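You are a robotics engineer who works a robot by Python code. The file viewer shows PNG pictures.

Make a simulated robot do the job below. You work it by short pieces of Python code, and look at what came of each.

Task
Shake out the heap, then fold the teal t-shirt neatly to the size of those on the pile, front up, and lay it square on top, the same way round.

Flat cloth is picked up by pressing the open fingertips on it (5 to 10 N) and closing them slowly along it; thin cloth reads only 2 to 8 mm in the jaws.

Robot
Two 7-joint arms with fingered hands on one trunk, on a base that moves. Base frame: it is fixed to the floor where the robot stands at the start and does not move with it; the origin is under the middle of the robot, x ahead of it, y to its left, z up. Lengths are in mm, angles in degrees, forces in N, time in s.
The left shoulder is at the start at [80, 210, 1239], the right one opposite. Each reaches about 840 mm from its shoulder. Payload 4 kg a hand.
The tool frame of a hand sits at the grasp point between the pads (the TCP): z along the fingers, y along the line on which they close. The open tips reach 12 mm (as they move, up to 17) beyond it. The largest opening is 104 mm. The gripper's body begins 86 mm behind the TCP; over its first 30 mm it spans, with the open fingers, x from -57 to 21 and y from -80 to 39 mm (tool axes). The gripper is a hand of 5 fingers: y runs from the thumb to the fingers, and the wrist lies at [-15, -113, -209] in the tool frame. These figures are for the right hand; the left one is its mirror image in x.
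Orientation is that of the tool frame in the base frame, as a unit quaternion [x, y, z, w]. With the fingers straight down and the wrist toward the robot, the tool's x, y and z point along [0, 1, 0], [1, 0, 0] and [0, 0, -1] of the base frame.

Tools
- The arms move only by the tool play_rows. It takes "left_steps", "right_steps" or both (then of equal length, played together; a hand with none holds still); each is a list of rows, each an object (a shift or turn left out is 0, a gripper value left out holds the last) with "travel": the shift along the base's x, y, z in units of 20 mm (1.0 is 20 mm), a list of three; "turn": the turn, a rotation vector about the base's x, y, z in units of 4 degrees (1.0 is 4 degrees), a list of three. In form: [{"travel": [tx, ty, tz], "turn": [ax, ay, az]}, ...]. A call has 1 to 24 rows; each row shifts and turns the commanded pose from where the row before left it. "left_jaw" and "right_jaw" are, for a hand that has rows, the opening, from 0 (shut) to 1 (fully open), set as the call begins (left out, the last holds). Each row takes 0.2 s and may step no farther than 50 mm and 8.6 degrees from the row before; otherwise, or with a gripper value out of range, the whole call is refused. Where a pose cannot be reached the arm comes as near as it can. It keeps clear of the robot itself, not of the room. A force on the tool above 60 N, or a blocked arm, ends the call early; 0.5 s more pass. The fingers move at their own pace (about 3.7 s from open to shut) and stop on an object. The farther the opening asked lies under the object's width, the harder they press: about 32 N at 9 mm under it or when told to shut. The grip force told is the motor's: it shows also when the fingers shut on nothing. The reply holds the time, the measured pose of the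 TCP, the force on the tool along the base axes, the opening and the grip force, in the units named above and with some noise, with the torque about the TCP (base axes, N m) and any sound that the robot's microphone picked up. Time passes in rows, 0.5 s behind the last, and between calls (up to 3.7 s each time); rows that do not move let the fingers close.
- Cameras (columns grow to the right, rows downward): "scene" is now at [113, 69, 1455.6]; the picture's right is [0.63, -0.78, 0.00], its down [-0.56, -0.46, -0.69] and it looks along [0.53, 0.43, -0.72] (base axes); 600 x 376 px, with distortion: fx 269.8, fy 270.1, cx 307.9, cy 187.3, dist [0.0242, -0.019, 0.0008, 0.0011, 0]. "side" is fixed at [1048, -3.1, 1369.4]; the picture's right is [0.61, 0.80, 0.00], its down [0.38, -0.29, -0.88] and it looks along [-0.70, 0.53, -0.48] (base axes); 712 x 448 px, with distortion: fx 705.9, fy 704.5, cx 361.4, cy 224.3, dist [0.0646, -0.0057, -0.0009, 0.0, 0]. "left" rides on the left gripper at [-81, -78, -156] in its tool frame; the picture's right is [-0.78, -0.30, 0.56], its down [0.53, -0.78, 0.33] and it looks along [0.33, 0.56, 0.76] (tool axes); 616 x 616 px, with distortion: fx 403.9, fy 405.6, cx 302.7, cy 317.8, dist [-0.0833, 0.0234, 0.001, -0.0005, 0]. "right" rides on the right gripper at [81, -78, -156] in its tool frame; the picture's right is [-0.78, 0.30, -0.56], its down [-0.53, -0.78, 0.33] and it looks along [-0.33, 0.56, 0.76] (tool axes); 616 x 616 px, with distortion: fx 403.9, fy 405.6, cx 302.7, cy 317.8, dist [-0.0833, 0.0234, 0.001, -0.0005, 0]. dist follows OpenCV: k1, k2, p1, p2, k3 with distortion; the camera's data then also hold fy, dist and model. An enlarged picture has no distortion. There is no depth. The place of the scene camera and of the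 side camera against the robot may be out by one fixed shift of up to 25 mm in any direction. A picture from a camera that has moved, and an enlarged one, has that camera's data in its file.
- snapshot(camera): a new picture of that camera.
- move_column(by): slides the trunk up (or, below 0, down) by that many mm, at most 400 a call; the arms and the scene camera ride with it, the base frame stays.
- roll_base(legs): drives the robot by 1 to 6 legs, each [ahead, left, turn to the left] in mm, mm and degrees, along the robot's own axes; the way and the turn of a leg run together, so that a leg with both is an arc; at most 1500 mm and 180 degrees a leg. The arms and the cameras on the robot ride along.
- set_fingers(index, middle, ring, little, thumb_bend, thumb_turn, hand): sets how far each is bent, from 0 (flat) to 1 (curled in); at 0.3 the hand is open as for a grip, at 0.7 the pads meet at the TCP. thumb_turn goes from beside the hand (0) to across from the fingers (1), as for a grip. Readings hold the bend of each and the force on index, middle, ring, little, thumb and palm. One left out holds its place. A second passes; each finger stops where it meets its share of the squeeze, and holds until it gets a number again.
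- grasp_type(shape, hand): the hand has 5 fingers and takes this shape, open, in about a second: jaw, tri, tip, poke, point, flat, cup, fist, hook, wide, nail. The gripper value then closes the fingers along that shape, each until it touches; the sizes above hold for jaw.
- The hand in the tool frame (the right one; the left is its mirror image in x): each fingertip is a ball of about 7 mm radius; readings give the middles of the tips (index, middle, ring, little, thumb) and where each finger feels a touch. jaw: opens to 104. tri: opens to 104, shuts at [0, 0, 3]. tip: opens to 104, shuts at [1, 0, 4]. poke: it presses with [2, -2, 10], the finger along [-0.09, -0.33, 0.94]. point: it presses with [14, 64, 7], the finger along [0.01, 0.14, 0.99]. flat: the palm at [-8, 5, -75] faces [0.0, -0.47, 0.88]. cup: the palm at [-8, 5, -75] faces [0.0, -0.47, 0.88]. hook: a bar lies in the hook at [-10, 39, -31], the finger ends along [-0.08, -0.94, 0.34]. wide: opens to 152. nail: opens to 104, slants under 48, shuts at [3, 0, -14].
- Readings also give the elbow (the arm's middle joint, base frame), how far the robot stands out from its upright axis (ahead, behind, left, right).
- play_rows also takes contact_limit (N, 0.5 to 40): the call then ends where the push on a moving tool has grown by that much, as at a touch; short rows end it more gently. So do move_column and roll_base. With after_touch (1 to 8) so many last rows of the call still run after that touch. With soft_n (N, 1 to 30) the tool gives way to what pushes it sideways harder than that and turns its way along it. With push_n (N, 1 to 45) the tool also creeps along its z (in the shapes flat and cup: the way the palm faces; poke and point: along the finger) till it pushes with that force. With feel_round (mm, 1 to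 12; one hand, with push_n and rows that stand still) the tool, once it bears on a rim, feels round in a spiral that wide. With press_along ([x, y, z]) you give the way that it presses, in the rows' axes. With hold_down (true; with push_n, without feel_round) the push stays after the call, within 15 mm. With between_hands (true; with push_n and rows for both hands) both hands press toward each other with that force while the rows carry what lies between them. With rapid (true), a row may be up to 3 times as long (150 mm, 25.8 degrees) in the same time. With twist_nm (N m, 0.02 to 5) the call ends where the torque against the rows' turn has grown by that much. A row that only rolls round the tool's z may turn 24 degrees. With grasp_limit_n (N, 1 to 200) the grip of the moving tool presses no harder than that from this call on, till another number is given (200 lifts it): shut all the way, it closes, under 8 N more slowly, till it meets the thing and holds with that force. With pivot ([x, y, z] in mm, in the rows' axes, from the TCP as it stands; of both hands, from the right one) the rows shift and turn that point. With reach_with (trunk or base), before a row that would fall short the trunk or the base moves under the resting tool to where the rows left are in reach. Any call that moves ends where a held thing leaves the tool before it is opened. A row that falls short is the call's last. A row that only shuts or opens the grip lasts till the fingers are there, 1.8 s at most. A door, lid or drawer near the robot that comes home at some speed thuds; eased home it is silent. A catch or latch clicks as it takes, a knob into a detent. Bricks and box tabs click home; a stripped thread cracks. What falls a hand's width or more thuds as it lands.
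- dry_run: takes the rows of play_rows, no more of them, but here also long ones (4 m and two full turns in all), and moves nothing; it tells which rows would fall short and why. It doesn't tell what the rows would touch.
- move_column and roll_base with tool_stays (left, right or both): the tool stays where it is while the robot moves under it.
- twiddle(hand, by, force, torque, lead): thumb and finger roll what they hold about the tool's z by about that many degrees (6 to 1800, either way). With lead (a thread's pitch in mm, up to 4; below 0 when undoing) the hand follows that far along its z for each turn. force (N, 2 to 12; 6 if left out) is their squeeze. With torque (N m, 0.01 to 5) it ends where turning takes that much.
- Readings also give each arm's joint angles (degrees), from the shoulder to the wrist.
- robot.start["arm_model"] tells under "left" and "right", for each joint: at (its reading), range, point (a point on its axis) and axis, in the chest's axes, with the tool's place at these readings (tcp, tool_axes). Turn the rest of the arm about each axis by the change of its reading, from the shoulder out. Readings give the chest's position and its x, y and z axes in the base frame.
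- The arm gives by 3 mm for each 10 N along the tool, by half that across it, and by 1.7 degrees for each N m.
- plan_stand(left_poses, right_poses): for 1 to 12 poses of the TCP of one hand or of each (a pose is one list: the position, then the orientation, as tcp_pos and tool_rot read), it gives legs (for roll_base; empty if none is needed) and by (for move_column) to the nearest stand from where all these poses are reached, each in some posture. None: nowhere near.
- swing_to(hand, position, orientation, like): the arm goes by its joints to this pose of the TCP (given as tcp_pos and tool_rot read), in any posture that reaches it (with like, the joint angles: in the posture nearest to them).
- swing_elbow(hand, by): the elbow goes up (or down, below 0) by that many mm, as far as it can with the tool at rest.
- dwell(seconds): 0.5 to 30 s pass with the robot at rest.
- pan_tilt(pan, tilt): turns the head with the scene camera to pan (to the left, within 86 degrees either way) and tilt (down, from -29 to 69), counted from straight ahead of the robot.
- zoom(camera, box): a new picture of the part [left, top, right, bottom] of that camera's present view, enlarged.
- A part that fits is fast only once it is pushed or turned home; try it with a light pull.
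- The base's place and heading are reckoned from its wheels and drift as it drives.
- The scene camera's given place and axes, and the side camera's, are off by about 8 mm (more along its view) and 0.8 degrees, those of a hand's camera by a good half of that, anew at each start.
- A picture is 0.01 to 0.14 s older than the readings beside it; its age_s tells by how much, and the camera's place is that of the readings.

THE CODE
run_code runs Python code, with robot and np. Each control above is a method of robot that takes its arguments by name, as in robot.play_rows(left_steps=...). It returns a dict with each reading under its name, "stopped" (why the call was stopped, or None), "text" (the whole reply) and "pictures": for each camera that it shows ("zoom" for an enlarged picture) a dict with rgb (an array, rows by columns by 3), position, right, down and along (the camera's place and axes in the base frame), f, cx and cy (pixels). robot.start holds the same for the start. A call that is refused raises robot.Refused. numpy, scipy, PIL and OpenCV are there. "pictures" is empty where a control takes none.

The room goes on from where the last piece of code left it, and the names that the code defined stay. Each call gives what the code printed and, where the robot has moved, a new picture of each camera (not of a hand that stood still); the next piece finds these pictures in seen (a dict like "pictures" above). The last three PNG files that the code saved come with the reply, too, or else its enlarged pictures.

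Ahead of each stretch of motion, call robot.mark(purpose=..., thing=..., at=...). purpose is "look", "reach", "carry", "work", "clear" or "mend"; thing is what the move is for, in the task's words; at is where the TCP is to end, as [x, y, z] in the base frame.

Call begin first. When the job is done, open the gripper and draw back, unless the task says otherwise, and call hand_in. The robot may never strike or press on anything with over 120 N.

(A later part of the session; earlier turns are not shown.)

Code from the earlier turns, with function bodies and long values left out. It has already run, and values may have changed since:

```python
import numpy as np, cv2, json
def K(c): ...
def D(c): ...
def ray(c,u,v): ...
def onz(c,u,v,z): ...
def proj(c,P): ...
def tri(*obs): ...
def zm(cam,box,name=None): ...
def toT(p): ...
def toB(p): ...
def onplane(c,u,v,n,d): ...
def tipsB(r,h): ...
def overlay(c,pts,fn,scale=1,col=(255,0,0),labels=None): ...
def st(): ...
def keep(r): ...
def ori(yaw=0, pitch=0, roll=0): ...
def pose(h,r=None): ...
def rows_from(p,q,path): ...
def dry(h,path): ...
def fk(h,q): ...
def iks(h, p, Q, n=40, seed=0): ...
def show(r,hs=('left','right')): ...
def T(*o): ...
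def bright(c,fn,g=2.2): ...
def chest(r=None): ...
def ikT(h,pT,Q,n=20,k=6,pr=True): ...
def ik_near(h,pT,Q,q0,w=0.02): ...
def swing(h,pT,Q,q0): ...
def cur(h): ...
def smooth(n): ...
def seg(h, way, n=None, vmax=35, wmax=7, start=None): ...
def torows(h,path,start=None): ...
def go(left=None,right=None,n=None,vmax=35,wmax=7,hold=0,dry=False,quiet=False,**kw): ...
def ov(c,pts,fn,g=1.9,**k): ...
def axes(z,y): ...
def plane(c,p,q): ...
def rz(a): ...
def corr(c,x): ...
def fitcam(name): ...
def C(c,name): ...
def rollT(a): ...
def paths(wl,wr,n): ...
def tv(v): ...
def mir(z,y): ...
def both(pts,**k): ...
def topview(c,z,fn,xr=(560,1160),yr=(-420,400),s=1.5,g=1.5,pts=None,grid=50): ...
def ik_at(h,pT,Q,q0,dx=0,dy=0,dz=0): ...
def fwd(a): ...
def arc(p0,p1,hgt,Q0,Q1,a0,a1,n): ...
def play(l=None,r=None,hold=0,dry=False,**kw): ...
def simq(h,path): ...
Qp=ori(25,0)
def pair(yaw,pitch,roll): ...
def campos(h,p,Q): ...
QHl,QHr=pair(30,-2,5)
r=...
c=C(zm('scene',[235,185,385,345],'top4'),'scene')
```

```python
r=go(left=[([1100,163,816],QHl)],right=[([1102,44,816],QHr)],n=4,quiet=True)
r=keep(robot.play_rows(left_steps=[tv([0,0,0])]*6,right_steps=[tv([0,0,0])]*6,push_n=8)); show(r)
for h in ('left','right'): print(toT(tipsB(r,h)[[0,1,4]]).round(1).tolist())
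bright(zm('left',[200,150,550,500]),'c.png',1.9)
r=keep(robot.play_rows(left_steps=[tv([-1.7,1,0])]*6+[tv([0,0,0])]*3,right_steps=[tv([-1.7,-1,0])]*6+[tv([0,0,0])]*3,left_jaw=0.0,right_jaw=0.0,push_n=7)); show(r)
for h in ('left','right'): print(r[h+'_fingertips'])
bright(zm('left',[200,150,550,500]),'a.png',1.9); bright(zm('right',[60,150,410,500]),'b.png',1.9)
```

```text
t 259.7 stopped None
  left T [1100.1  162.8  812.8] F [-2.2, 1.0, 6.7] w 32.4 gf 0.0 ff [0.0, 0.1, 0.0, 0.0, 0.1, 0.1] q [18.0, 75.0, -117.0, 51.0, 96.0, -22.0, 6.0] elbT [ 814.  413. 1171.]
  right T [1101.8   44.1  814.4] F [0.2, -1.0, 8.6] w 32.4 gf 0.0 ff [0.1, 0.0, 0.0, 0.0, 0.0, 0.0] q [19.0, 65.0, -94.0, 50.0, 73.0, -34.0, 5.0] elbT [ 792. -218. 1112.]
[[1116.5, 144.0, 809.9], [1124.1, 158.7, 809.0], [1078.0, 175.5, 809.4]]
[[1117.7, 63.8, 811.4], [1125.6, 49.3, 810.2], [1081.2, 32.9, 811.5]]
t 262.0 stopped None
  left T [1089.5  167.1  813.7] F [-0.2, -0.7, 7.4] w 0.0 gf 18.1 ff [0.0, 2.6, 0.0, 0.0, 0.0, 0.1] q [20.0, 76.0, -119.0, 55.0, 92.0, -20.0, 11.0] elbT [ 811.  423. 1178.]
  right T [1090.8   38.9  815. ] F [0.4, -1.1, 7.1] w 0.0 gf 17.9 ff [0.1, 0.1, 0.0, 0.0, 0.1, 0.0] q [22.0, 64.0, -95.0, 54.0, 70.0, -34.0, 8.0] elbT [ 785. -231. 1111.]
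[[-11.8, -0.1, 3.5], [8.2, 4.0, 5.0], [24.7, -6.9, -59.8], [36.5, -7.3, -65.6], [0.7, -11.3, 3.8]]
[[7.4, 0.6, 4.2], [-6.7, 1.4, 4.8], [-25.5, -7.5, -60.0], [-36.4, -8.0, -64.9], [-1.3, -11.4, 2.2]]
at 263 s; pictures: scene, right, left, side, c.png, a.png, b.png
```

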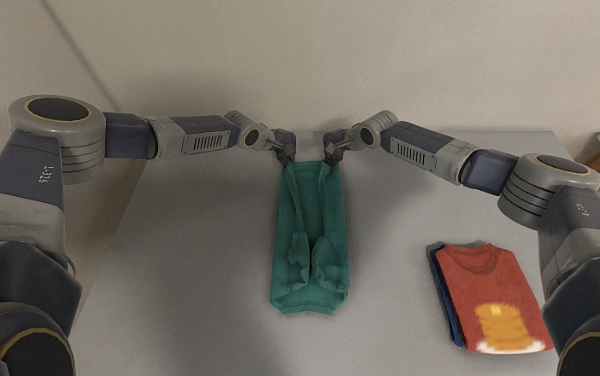

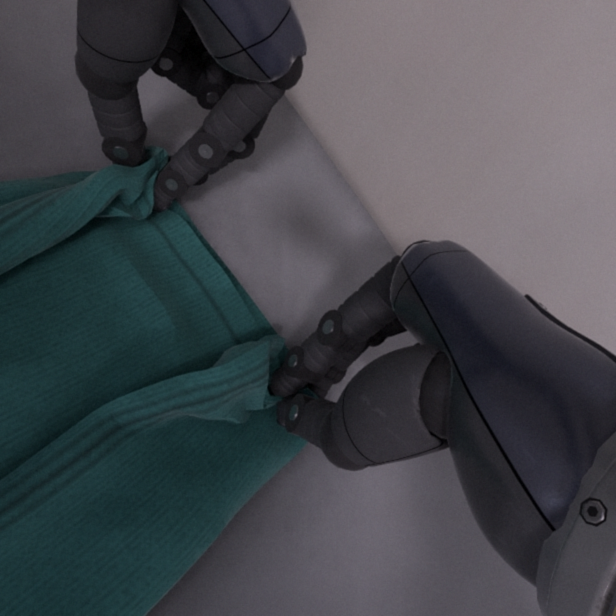

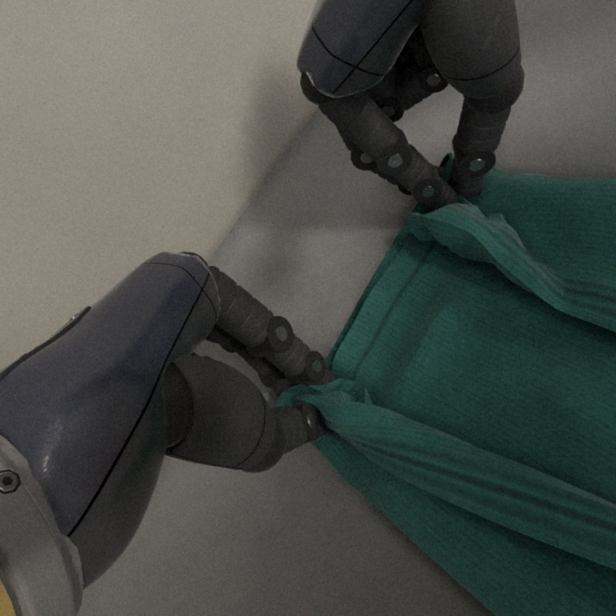

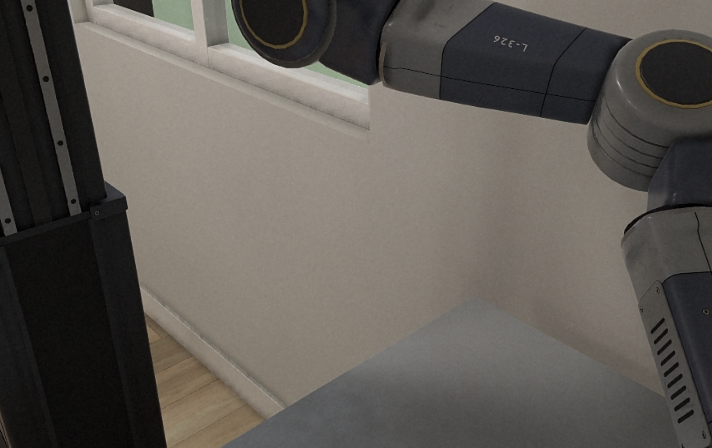

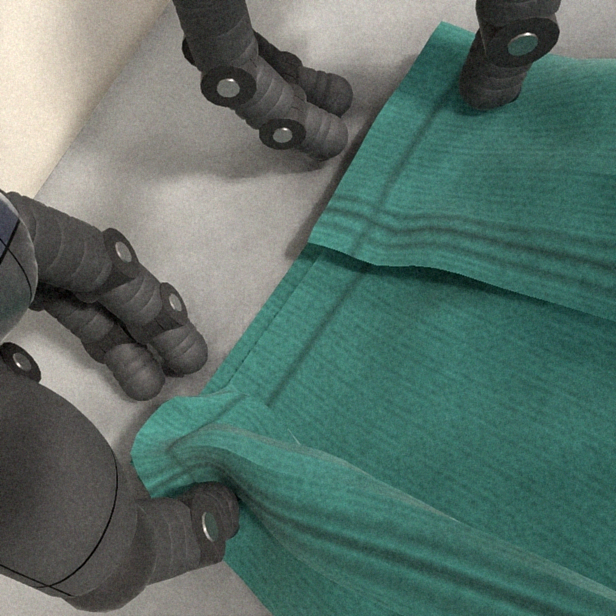

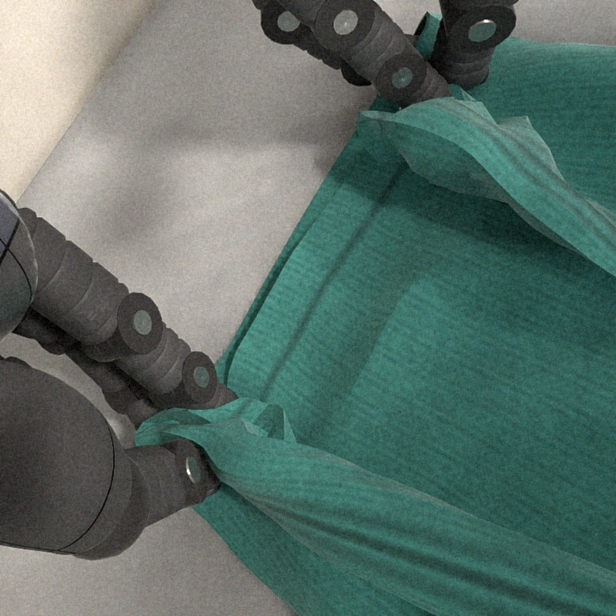

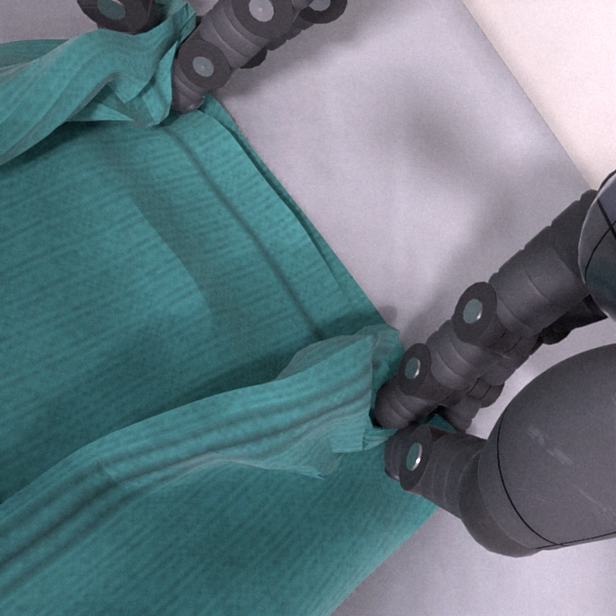

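```python
robot.mark(purpose='work',thing='fold the hem of the teal t-shirt up to the shoulders',at=toB([715,170,835]).tolist())
r=go(left=[([1086,168,840],None),([1076,170,872],None)],right=[([1087,38,840],None),([1077,35,872],None)],vmax=16)
bright(zm('left',[200,150,550,500]),'a.png',1.9); bright(zm('right',[60,150,410,500]),'b.png',1.9); bright(zm('scene',[265,125,365,225]),'c.png',1.9)
```

```text
t 264.4 stopped None
  left T [1075.4  171.6  867.7] F [0.7, 0.5, -2.0] w 0.0 gf 17.6 ff [0.1, 0.0, 0.0, 0.0, 0.0, 0.0] q [24.0, 86.0, -121.0, 67.0, 89.0, -22.0, 22.0] elbT [ 809.  444. 1229.]
  right T [1077.4   34.8  868.8] F [1.5, 0.0, 1.2] w 0.0 gf 17.9 ff [0.0, 0.0, 0.0, 0.1, 0.1, 0.0] q [27.0, 70.0, -95.0, 66.0, 67.0, -40.0, 16.0] elbT [ 782. -259. 1136.]
at 265 s; pictures: scene, right, left, side, a.png, b.png, c.png
```

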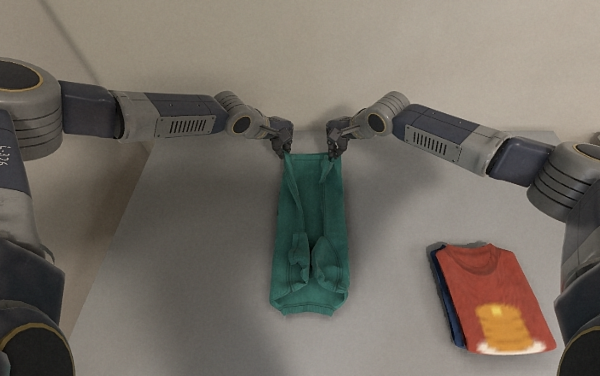

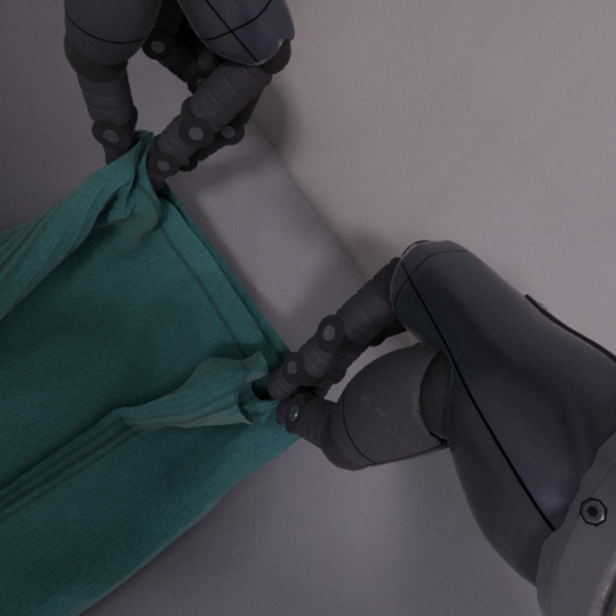

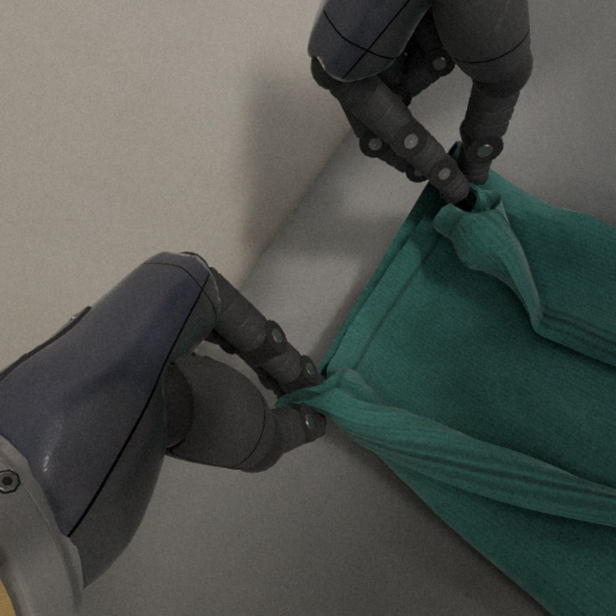

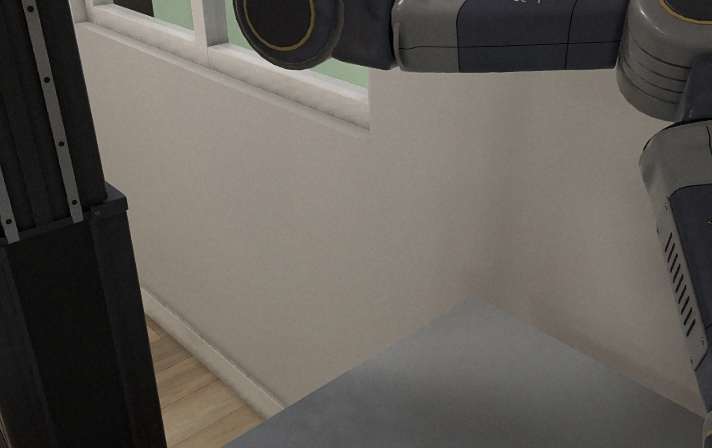

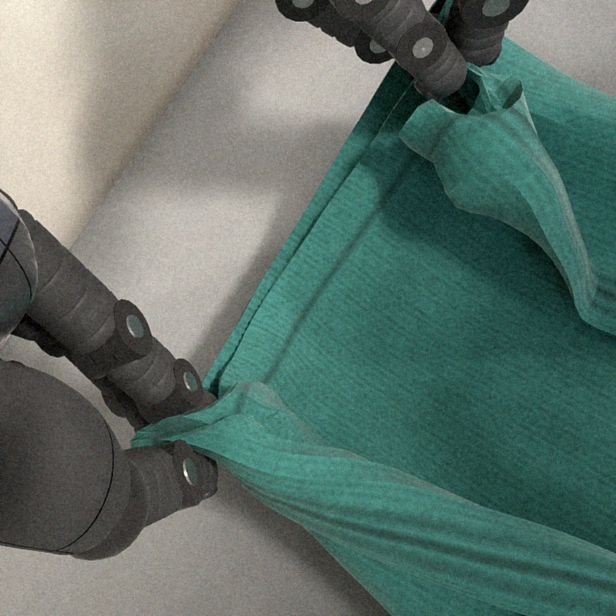

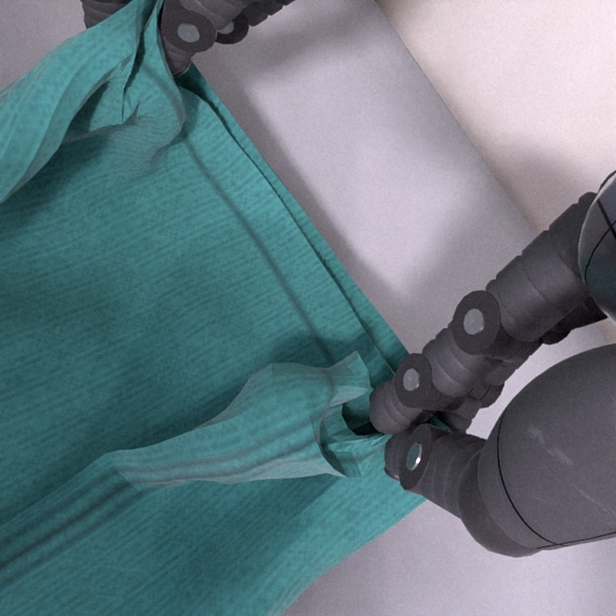

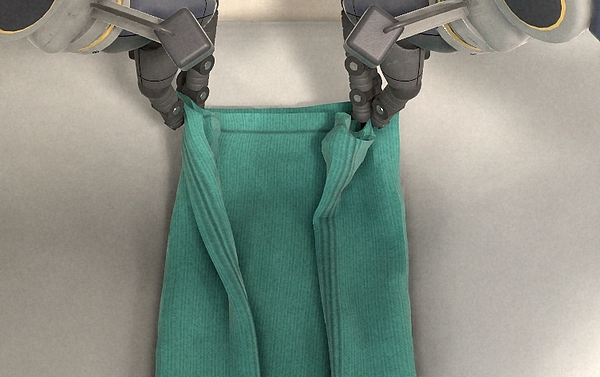

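```python
show(st())
Qm=pair(30,12,7); Qn=pair(30,25,8)
def hem(pts,yl=172,yr=34,**k):
    return go(left=[([x,yl,z],Q[0]) for x,z,Q in pts],right=[([x,yr,z],Q[1]) for x,z,Q in pts],**k)
r=hem([(1040,925,pair(30,5,6)),(990,962,Qm)],vmax=20)
r=keep(robot.roll_base(legs=[[-130,0,0]])); show(r); print(toT(r['chest position']),r['robot x, y, heading'])
bright(zm('scene',[230,110,390,290]),'a.png',1.7)
```

```text
t 264.4 stopped None
  left T [1075.4  171.6  867.7] F [0.7, 0.5, -2.0] w 0.0 gf 17.6 ff [0.1, 0.0, 0.0, 0.0, 0.0, 0.0] q [24.0, 86.0, -121.0, 67.0, 89.0, -22.0, 22.0] elbT [ 809.  444. 1229.]
  right T [1077.4   34.8  868.8] F [1.5, 0.0, 1.2] w 0.0 gf 17.9 ff [0.0, 0.0, 0.0, 0.1, 0.1, 0.0] q [27.0, 70.0, -95.0, 66.0, 67.0, -40.0, 16.0] elbT [ 782. -259. 1136.]
t 266.9 stopped None
  left T [990.  171.3 961.6] F [-0.5, -1.3, -2.3] w 0.0 gf 17.8 ff [0.0, 0.1, 0.0, 0.0, 0.1, 0.1] q [47.0, 85.0, -109.0, 104.0, 37.0, -30.0, 62.0] elbT [ 732.  539. 1219.]
  right T [990.2  33.8 962.7] F [0.1, -0.7, 2.0] w 0.0 gf 18.4 ff [0.1, 0.0, 0.0, 0.1, 0.0, 0.1] q [49.0, 66.0, -95.0, 104.0, 41.0, -43.0, 39.0] elbT [ 705. -334. 1118.]
t 269.2 stopped None
  left T [859.8 173.9 961.6] F [-1.7, -0.9, -1.7] w 0.0 gf 18.7 ff [0.0, 0.1, 0.0, 0.0, 0.0, 0.0] q [47.0, 85.0, -109.0, 104.0, 37.0, -30.0, 61.0] elbT [ 600.  541. 1219.]
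  right T [860.4  36.6 962.7] F [0.3, -3.1, 1.3] w 0.0 gf 18.0 ff [0.0, 0.1, 0.0, 0.0, 0.0, 0.0] q [50.0, 66.0, -95.0, 104.0, 41.0, -43.0, 39.0] elbT [ 575. -332. 1117.]
[ 333.95291213   98.46878937 1238.9       ] [321.2, 125.1, 5.5]
at 269 s; pictures: scene, right, left, side, a.png
```

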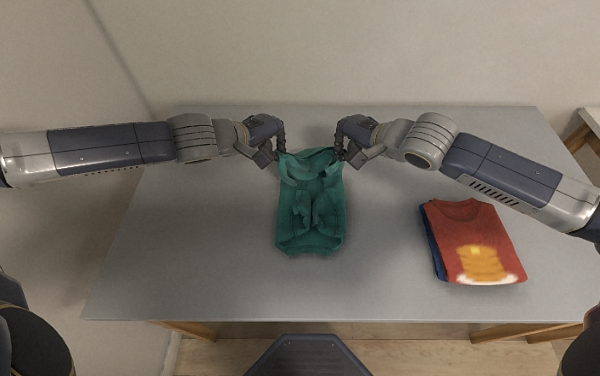

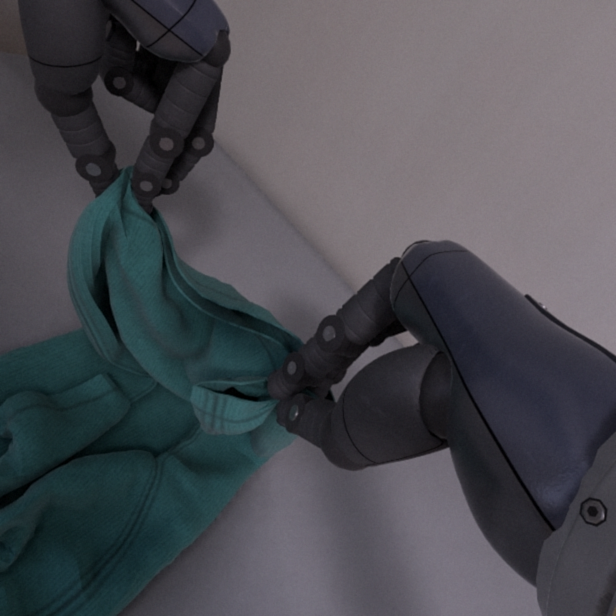

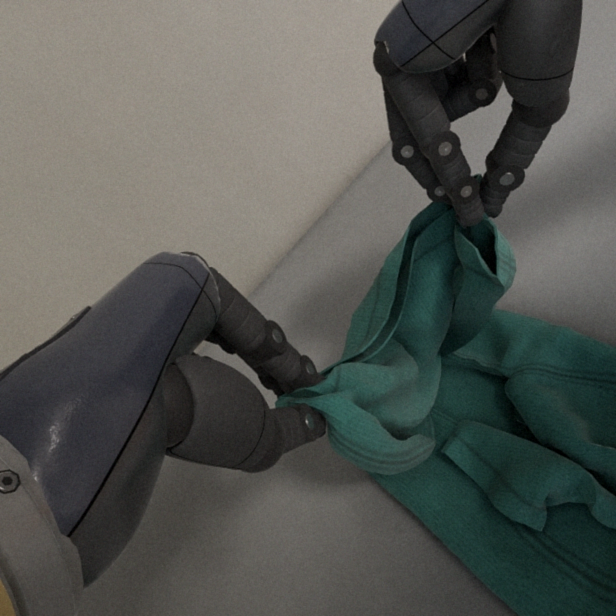

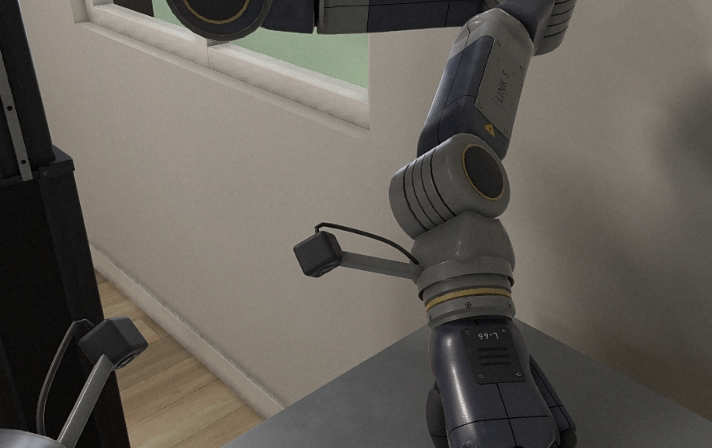

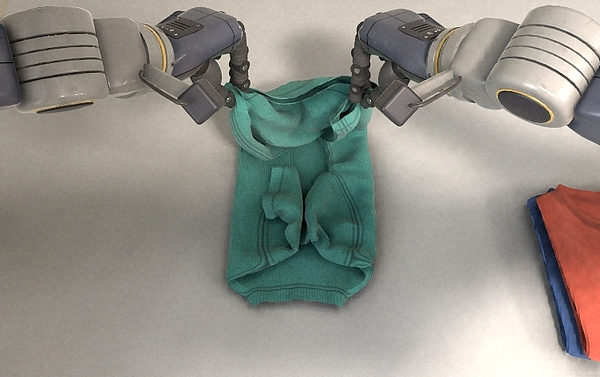

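```python
bright(zm('left',[260,160,616,540]),'a.png',2.0); bright(zm('right',[20,140,380,500]),'b.png',2.0)
c=C(zm('scene',[250,130,375,270],'top5'),'scene')
_=topview(c,810,'c.png',xr=(640,1100),yr=(-50,250),s=1.8)
```

```text
at 269 s; pictures: a.png, b.png, c.png
```

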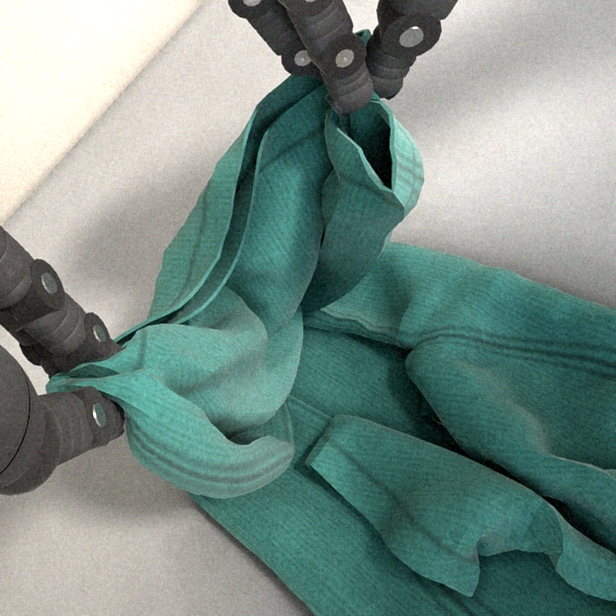

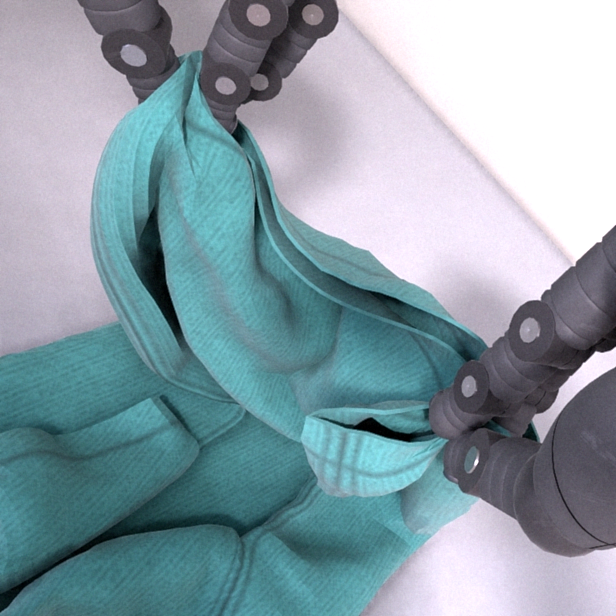

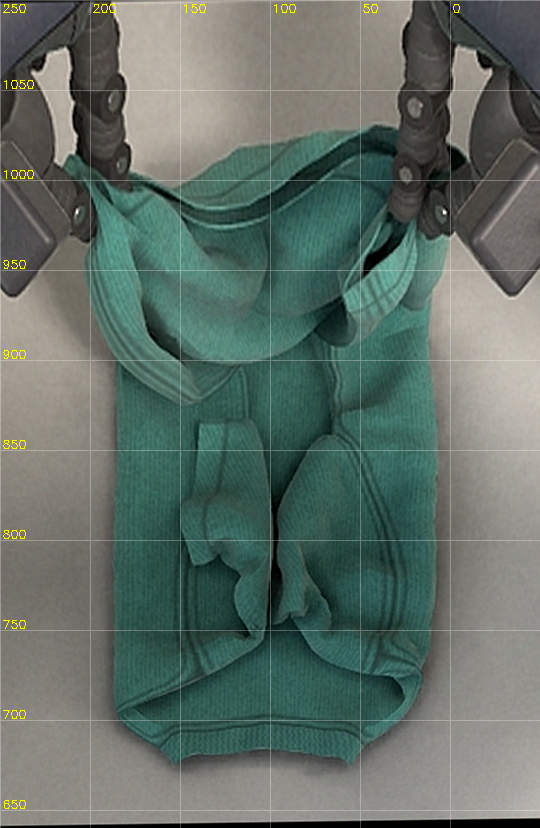

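```python
r=hem([(800,962,pair(30,20,8)),(755,915,Qn),(722,862,pair(30,30,8))],yl=176,yr=28,vmax=18)
bright(zm('left',[230,130,616,516]),'a.png',2.0); bright(zm('right',[0,130,386,516]),'b.png',2.0)
c=C(zm('scene',[240,150,385,290],'top5'),'scene')
_=topview(c,815,'c.png',xr=(640,1000),yr=(-50,250),s=2)
```

```text
t 274.3 stopped None
  left T [723.7 176.9 862.9] F [0.2, -0.7, 0.1] w 0.0 gf 17.9 ff [0.0, 0.1, 0.0, 0.0, 0.0, 0.1] q [107.0, 42.0, -147.0, 111.0, -35.0, -10.0, 67.0] elbT [ 338.  508. 1026.]
  right T [721.7  28.1 861.6] F [1.3, -2.4, 1.5] w 0.0 gf 18.5 ff [0.1, 0.0, 0.1, 0.0, 0.0, 0.0] q [25.0, -30.0, -15.0, 112.0, 63.0, -43.0, -74.0] elbT [258. -47. 990.]
at 274 s; pictures: scene, right, left, side, a.png, b.png, c.png
```

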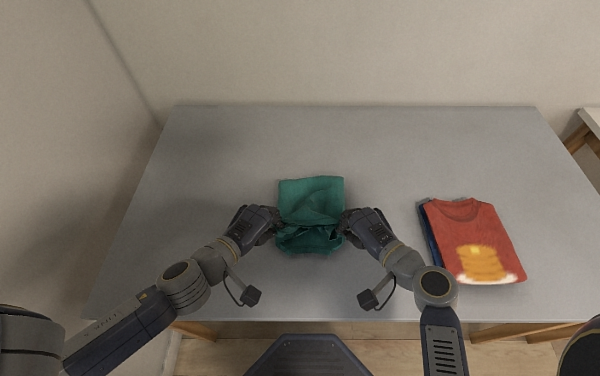

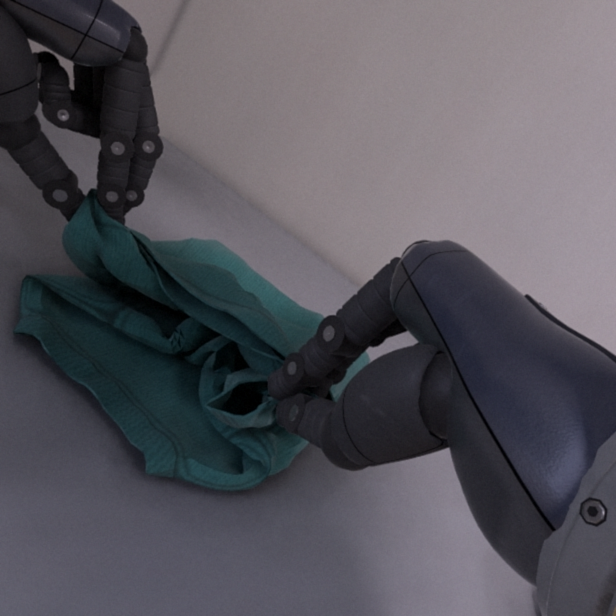

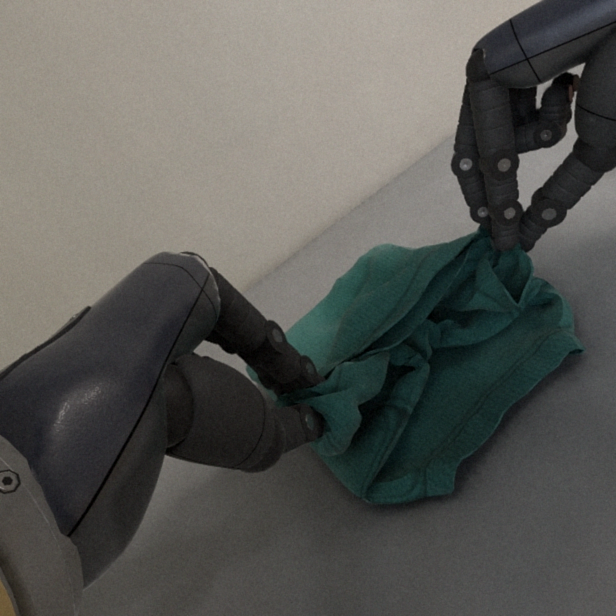

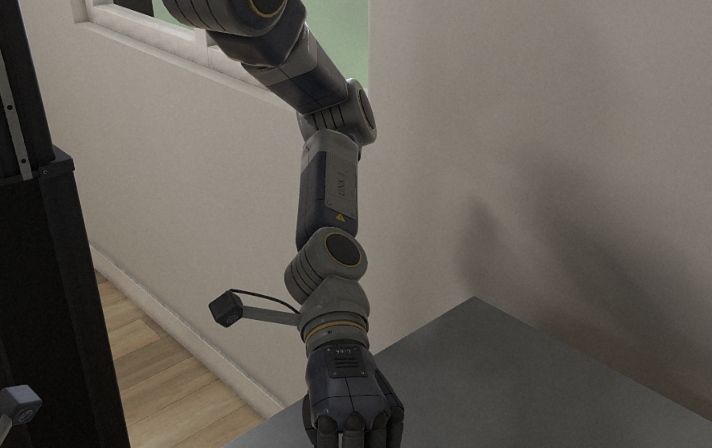

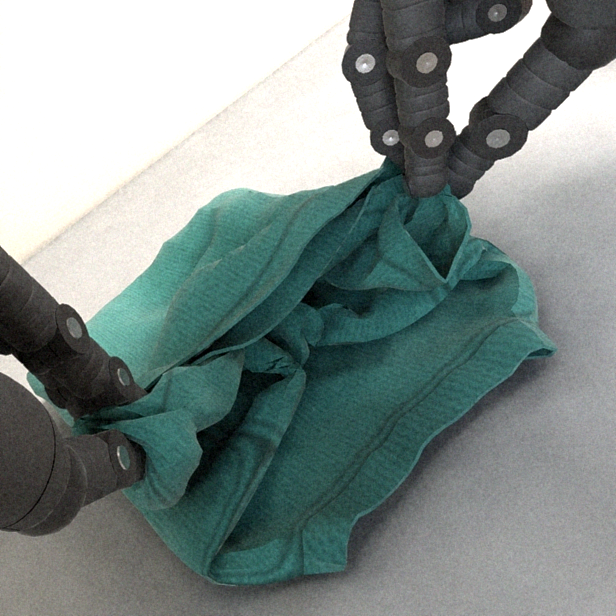

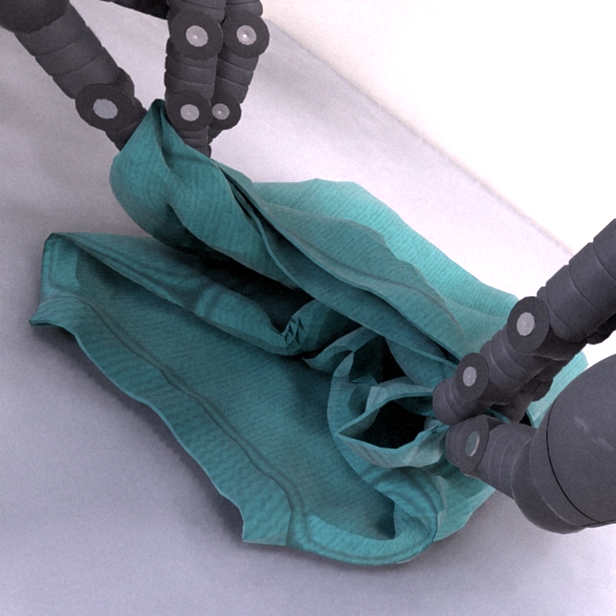

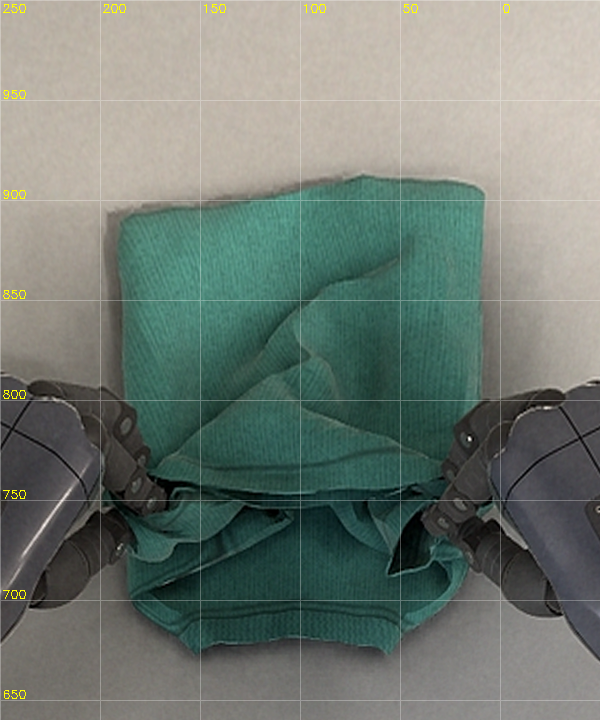

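```python
r=keep(robot.roll_base(legs=[[-85,0,0]],tool_stays='both')); show(r); print(toT(r['chest position']),r['robot x, y, heading'])
Qe=pair(30,32,8)
hem([(708,845,Qe),(705,832,Qe)],yl=176,yr=28,dry=True)
```

```text
t 274.8 stopped None
  left T [723.8 177.  863.1] F [0.2, -0.7, 0.1] w 0.0 gf 17.8 ff [0.0, 0.0, 0.0, 0.1, 0.0, 0.0] q [107.0, 42.0, -147.0, 112.0, -35.0, -10.0, 67.0] elbT [ 339.  508. 1026.]
  right T [721.4  27.7 862.2] F [1.2, -2.1, 2.2] w 0.0 gf 18.1 ff [0.0, 0.1, 0.0, 0.0, 0.0, 0.1] q [25.0, -30.0, -15.0, 112.0, 63.0, -43.0, -74.0] elbT [258. -47. 990.]
[ 332.10372007   99.13248263 1239.4       ] [321.3, 125.1, 5.5]
['left hand would fall short: row 1, 2 (row 1: joint 1, 3 at its end (1 is at the shoulder); short by 18.0 mm and 2.0 degrees; another posture of the arm reaches the last pose; with reach_with the robot looks for a place from which the rows are in reach)']
at 275 s; pictures: scene, side
```

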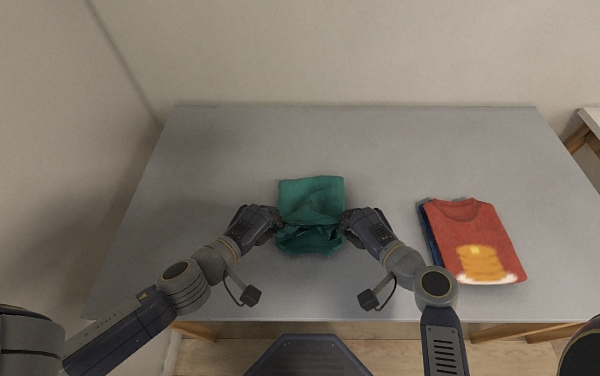

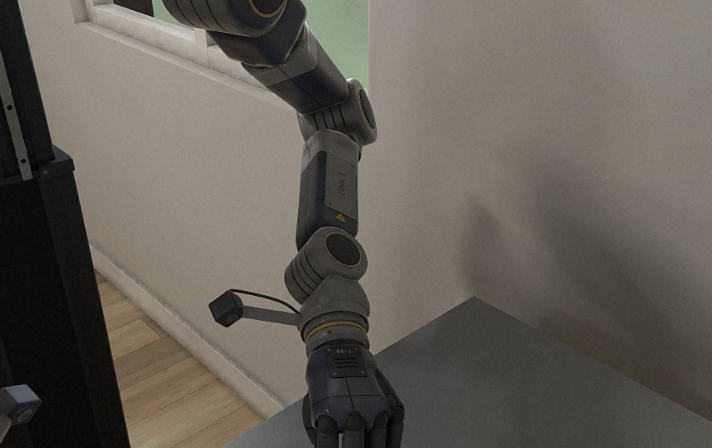

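```python
print([l for l in r['text'].split('\n') if not l.startswith(('left_','right_'))])
for h in ('left','right'):
    p,Q=cur(h); s=ikT(h,p,Q,n=40,pr=False); c_,Rc=chest()
    s=[(m,q,toT(Rc.apply(e)+c_)) for m,q,e in s if abs(q[4])<120 and abs(q[6])<120]
    for m,q,e in sorted(s,key=lambda t:t[2][1])[::2]: print(h,round(m),q.round().tolist(),e.round())
```

```text
['time_s: 274.8', 'trunk travel left (down, up): [-614.0, 226.0]', 'robot x, y, heading: [321.3, 125.1, 5.5]', 'stands out: [420.0, 270.0, 490.0, 300.0]', 'chest position: [322.2, 127.7, 1239.4]', 'chest axes: [[0.9958, 0.0919, -0.0009], [-0.0919, 0.9958, -0.0006], [0.0008, 0.0007, 1.0]]', 'head pan, tilt: [-0.1, 55.0]', 'cut short: leg 1']
left 0 [-107.0, 42.0, 146.0, 111.0, 52.0, -70.0, -91.0] [ 338.  108. 1026.]
left 36 [-13.0, -27.0, 7.0, 111.0, -115.0, 29.0, 120.0] [257. 339. 982.]
left 33 [-47.0, -33.0, 25.0, 111.0, 54.0, -14.0, -36.0] [283. 431. 997.]
left 28 [-64.0, -38.0, 31.0, 111.0, 10.0, -7.0, 17.0] [ 313.  480. 1013.]
left 1 [106.0, 42.0, -146.0, 111.0, -37.0, -9.0, 69.0] [ 339.  508. 1028.]
left 20 [-82.0, -46.0, 35.0, 111.0, -55.0, -14.0, 93.0] [ 366.  530. 1043.]
left 0 [72.0, 60.0, -147.0, 111.0, 115.0, 37.0, -58.0] [ 482.  566. 1106.]
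right 0 [71.0, 59.0, -147.0, 112.0, 118.0, 39.0, -61.0] [ 489. -367. 1098.]
right 1 [80.0, 54.0, -146.0, 112.0, -63.0, -31.0, 111.0] [ 444. -362. 1075.]
right 0 [101.0, 43.0, -147.0, 112.0, -50.0, -15.0, 84.0] [ 359. -324. 1031.]
right 30 [-60.0, -36.0, 28.0, 112.0, 6.0, -9.0, 17.0] [ 309. -274. 1007.]
right 35 [-25.0, -29.0, 11.0, 112.0, 59.0, -22.0, -51.0] [ 262. -177.  986.]
right 35 [3.0, -28.0, -4.0, 112.0, 63.0, -33.0, -65.0] [ 253. -106.  984.]
right 35 [33.0, -31.0, -20.0, 112.0, -119.0, 47.0, 104.0] [264. -24. 993.]
at 275 s; pictures: none, as the robot has not moved
```

```python
for pt,yw in ((15,30),(18,40),(22,45)):
    Qe=pair(yw,pt,8); print(pt,yw,simq('left',seg('left',[([722,176,860],Qe[0])],5))[1].round())
    hem([(722,860,Qe)],yl=176,yr=28,dry=True); hem([(722,860,Qe),(705,832,Qe)],yl=176,yr=28,dry=True)
```

```text
15 30 [  76.   55. -133.  116.   -9.  -30.   66.]
['every row is in reach']
['every row is in reach']
18 40 [  75.   60. -134.  112.  -15.  -16.   71.]
['every row is in reach']
['every row is in reach']
22 45 [  79.   58. -134.  109.  -23.   -5.   73.]
['every row is in reach']
['every row is in reach']
at 275 s; pictures: scene, side
```

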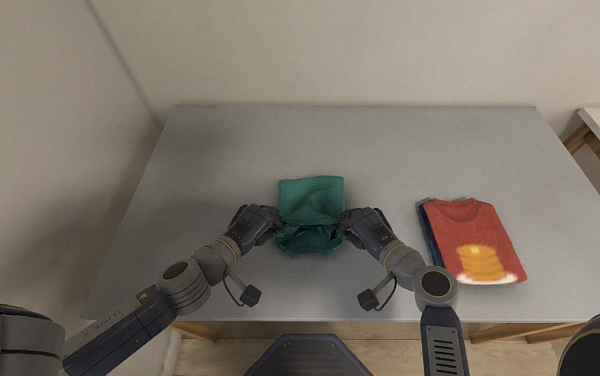

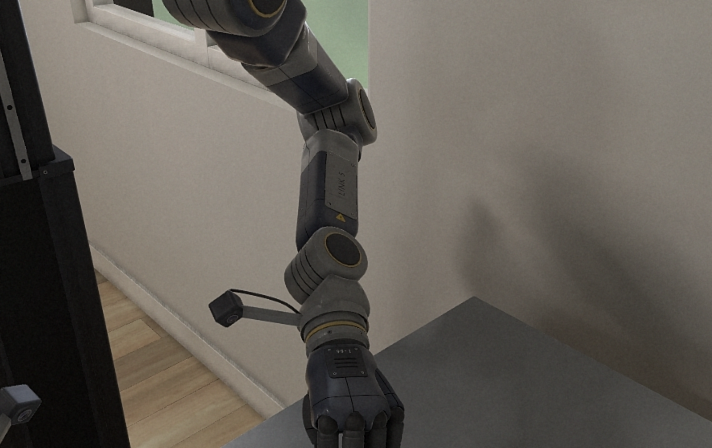

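```python
r=hem([(720,858,pair(30,16,8))],yl=176,yr=28,n=4)
r=keep(robot.roll_base(legs=[[-100,0,0]],tool_stays='both')); show(r); print(toT(r['chest position']),r['robot x, y, heading'],[l for l in r['text'].split('\n') if 'short' in l])
Qe=pair(30,35,8)
hem([(708,845,Qe),(705,833,Qe)],yl=176,yr=28,dry=True)
```

```text
t 276.1 stopped None
  left T [720.2 175.8 858.8] F [-0.8, 1.4, -2.0] w 0.0 gf 18.0 ff [0.0, 0.0, 0.0, 0.1, 0.0, 0.1] q [78.0, 54.0, -135.0, 116.0, -12.0, -30.0, 67.0] elbT [ 448.  556. 1073.]
  right T [720.1  28.3 858.2] F [-0.9, 0.8, 1.2] w 0.0 gf 18.3 ff [0.0, 0.0, 0.0, 0.1, 0.0, 0.1] q [27.0, -24.0, -23.0, 116.0, 34.0, -53.0, -46.0] elbT [286. -55. 972.]
t 279.4 stopped None
  left T [719.  176.4 857.9] F [-0.6, -0.4, -1.2] w 0.0 gf 18.1 ff [0.0, 0.0, 0.0, 0.1, 0.0, 0.0] q [58.0, 60.0, -119.0, 100.0, 3.0, -24.0, 68.0] elbT [ 434.  543. 1099.]
  right T [719.2  28.6 857.8] F [0.0, -0.7, 2.1] w 0.0 gf 18.0 ff [0.0, 0.0, 0.0, 0.0, 0.0, 0.0] q [26.0, -0.0, -30.0, 100.0, 33.0, -52.0, -32.0] elbT [ 289. -112.  940.]
[ 232.19794593   98.83872675 1239.9       ] [224.4, 116.5, 5.1] []
['every row is in reach']
at 280 s; pictures: scene, right, left, side
```

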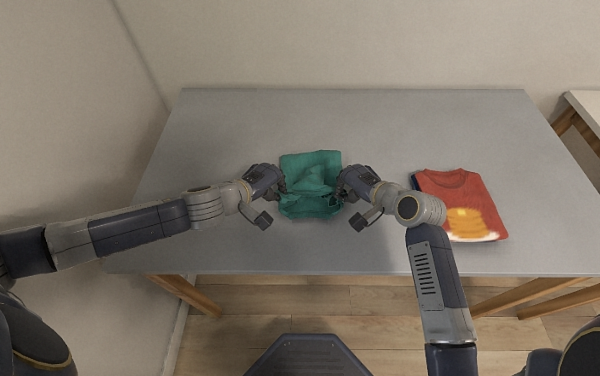

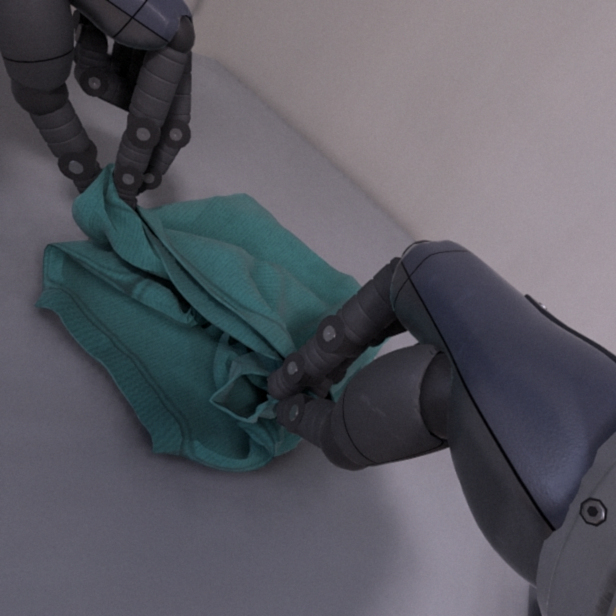

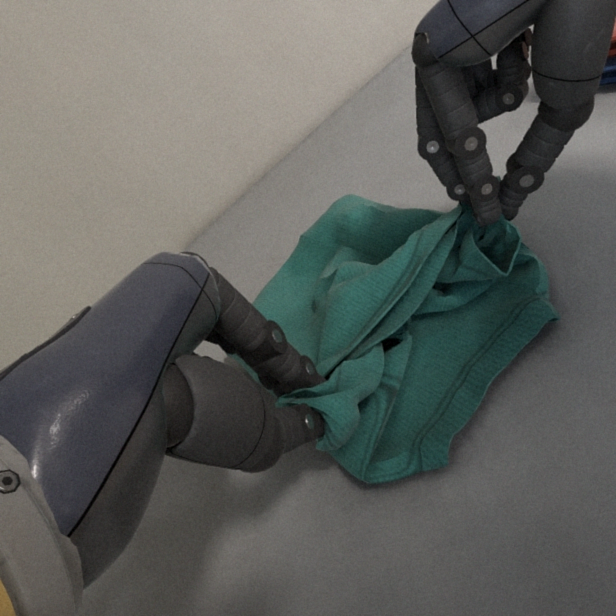

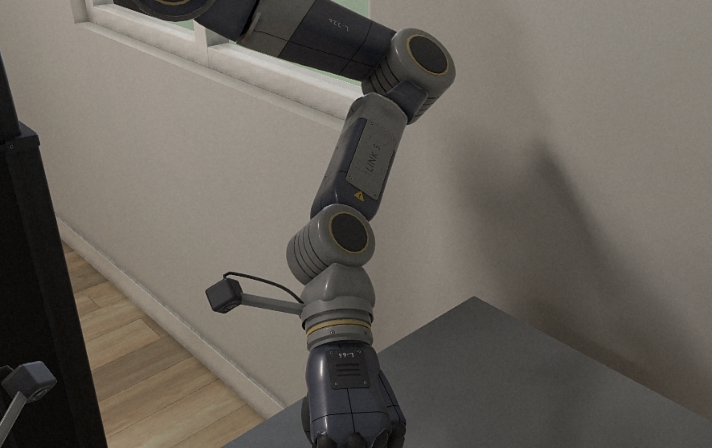

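```python
r=keep(robot.swing_elbow(hand='right',by=70)); show(r,('right',))
Qe=pair(30,35,8)
r=hem([(703,852,pair(30,28,8)),(694,840,Qe)],yl=178,yr=26,vmax=10,wmax=4)
bright(zm('left',[230,130,616,516]),'a.png',2.0); bright(zm('right',[0,130,386,516]),'b.png',2.0)
c=C(zm('scene',[255,135,370,235],'top5'),'scene')
_=topview(c,820,'c.png',xr=(640,960),yr=(-50,250),s=2)
```

```text
t 282.4 stopped None
  right T [719.8  29.2 857.8] F [-0.2, -0.9, 1.2] w 0.0 gf 17.3 ff [0.1, 0.1, 0.0, 0.1, 0.0, 0.0] q [100.0, -34.0, -74.0, 100.0, 22.0, -68.0, -67.0] elbT [323.  63. 996.]
t 284.1 stopped None
  left T [693.4 176.5 840.3] F [0.2, 0.7, -1.6] w 0.0 gf 18.2 ff [0.0, 0.0, 0.0, 0.1, 0.0, 0.0] q [100.0, 30.0, -133.0, 96.0, -29.0, 1.0, 58.0] elbT [266. 466. 988.]
  right T [693.1  24.7 840.2] F [0.0, -2.4, 1.6] w 0.0 gf 17.9 ff [0.1, 0.0, 0.0, 0.1, 0.0, 0.0] q [82.0, -32.0, -47.0, 96.0, 59.0, -62.0, -94.0] elbT [273.  56. 994.]
at 284 s; pictures: scene, right, left, side, a.png, b.png, c.png
```

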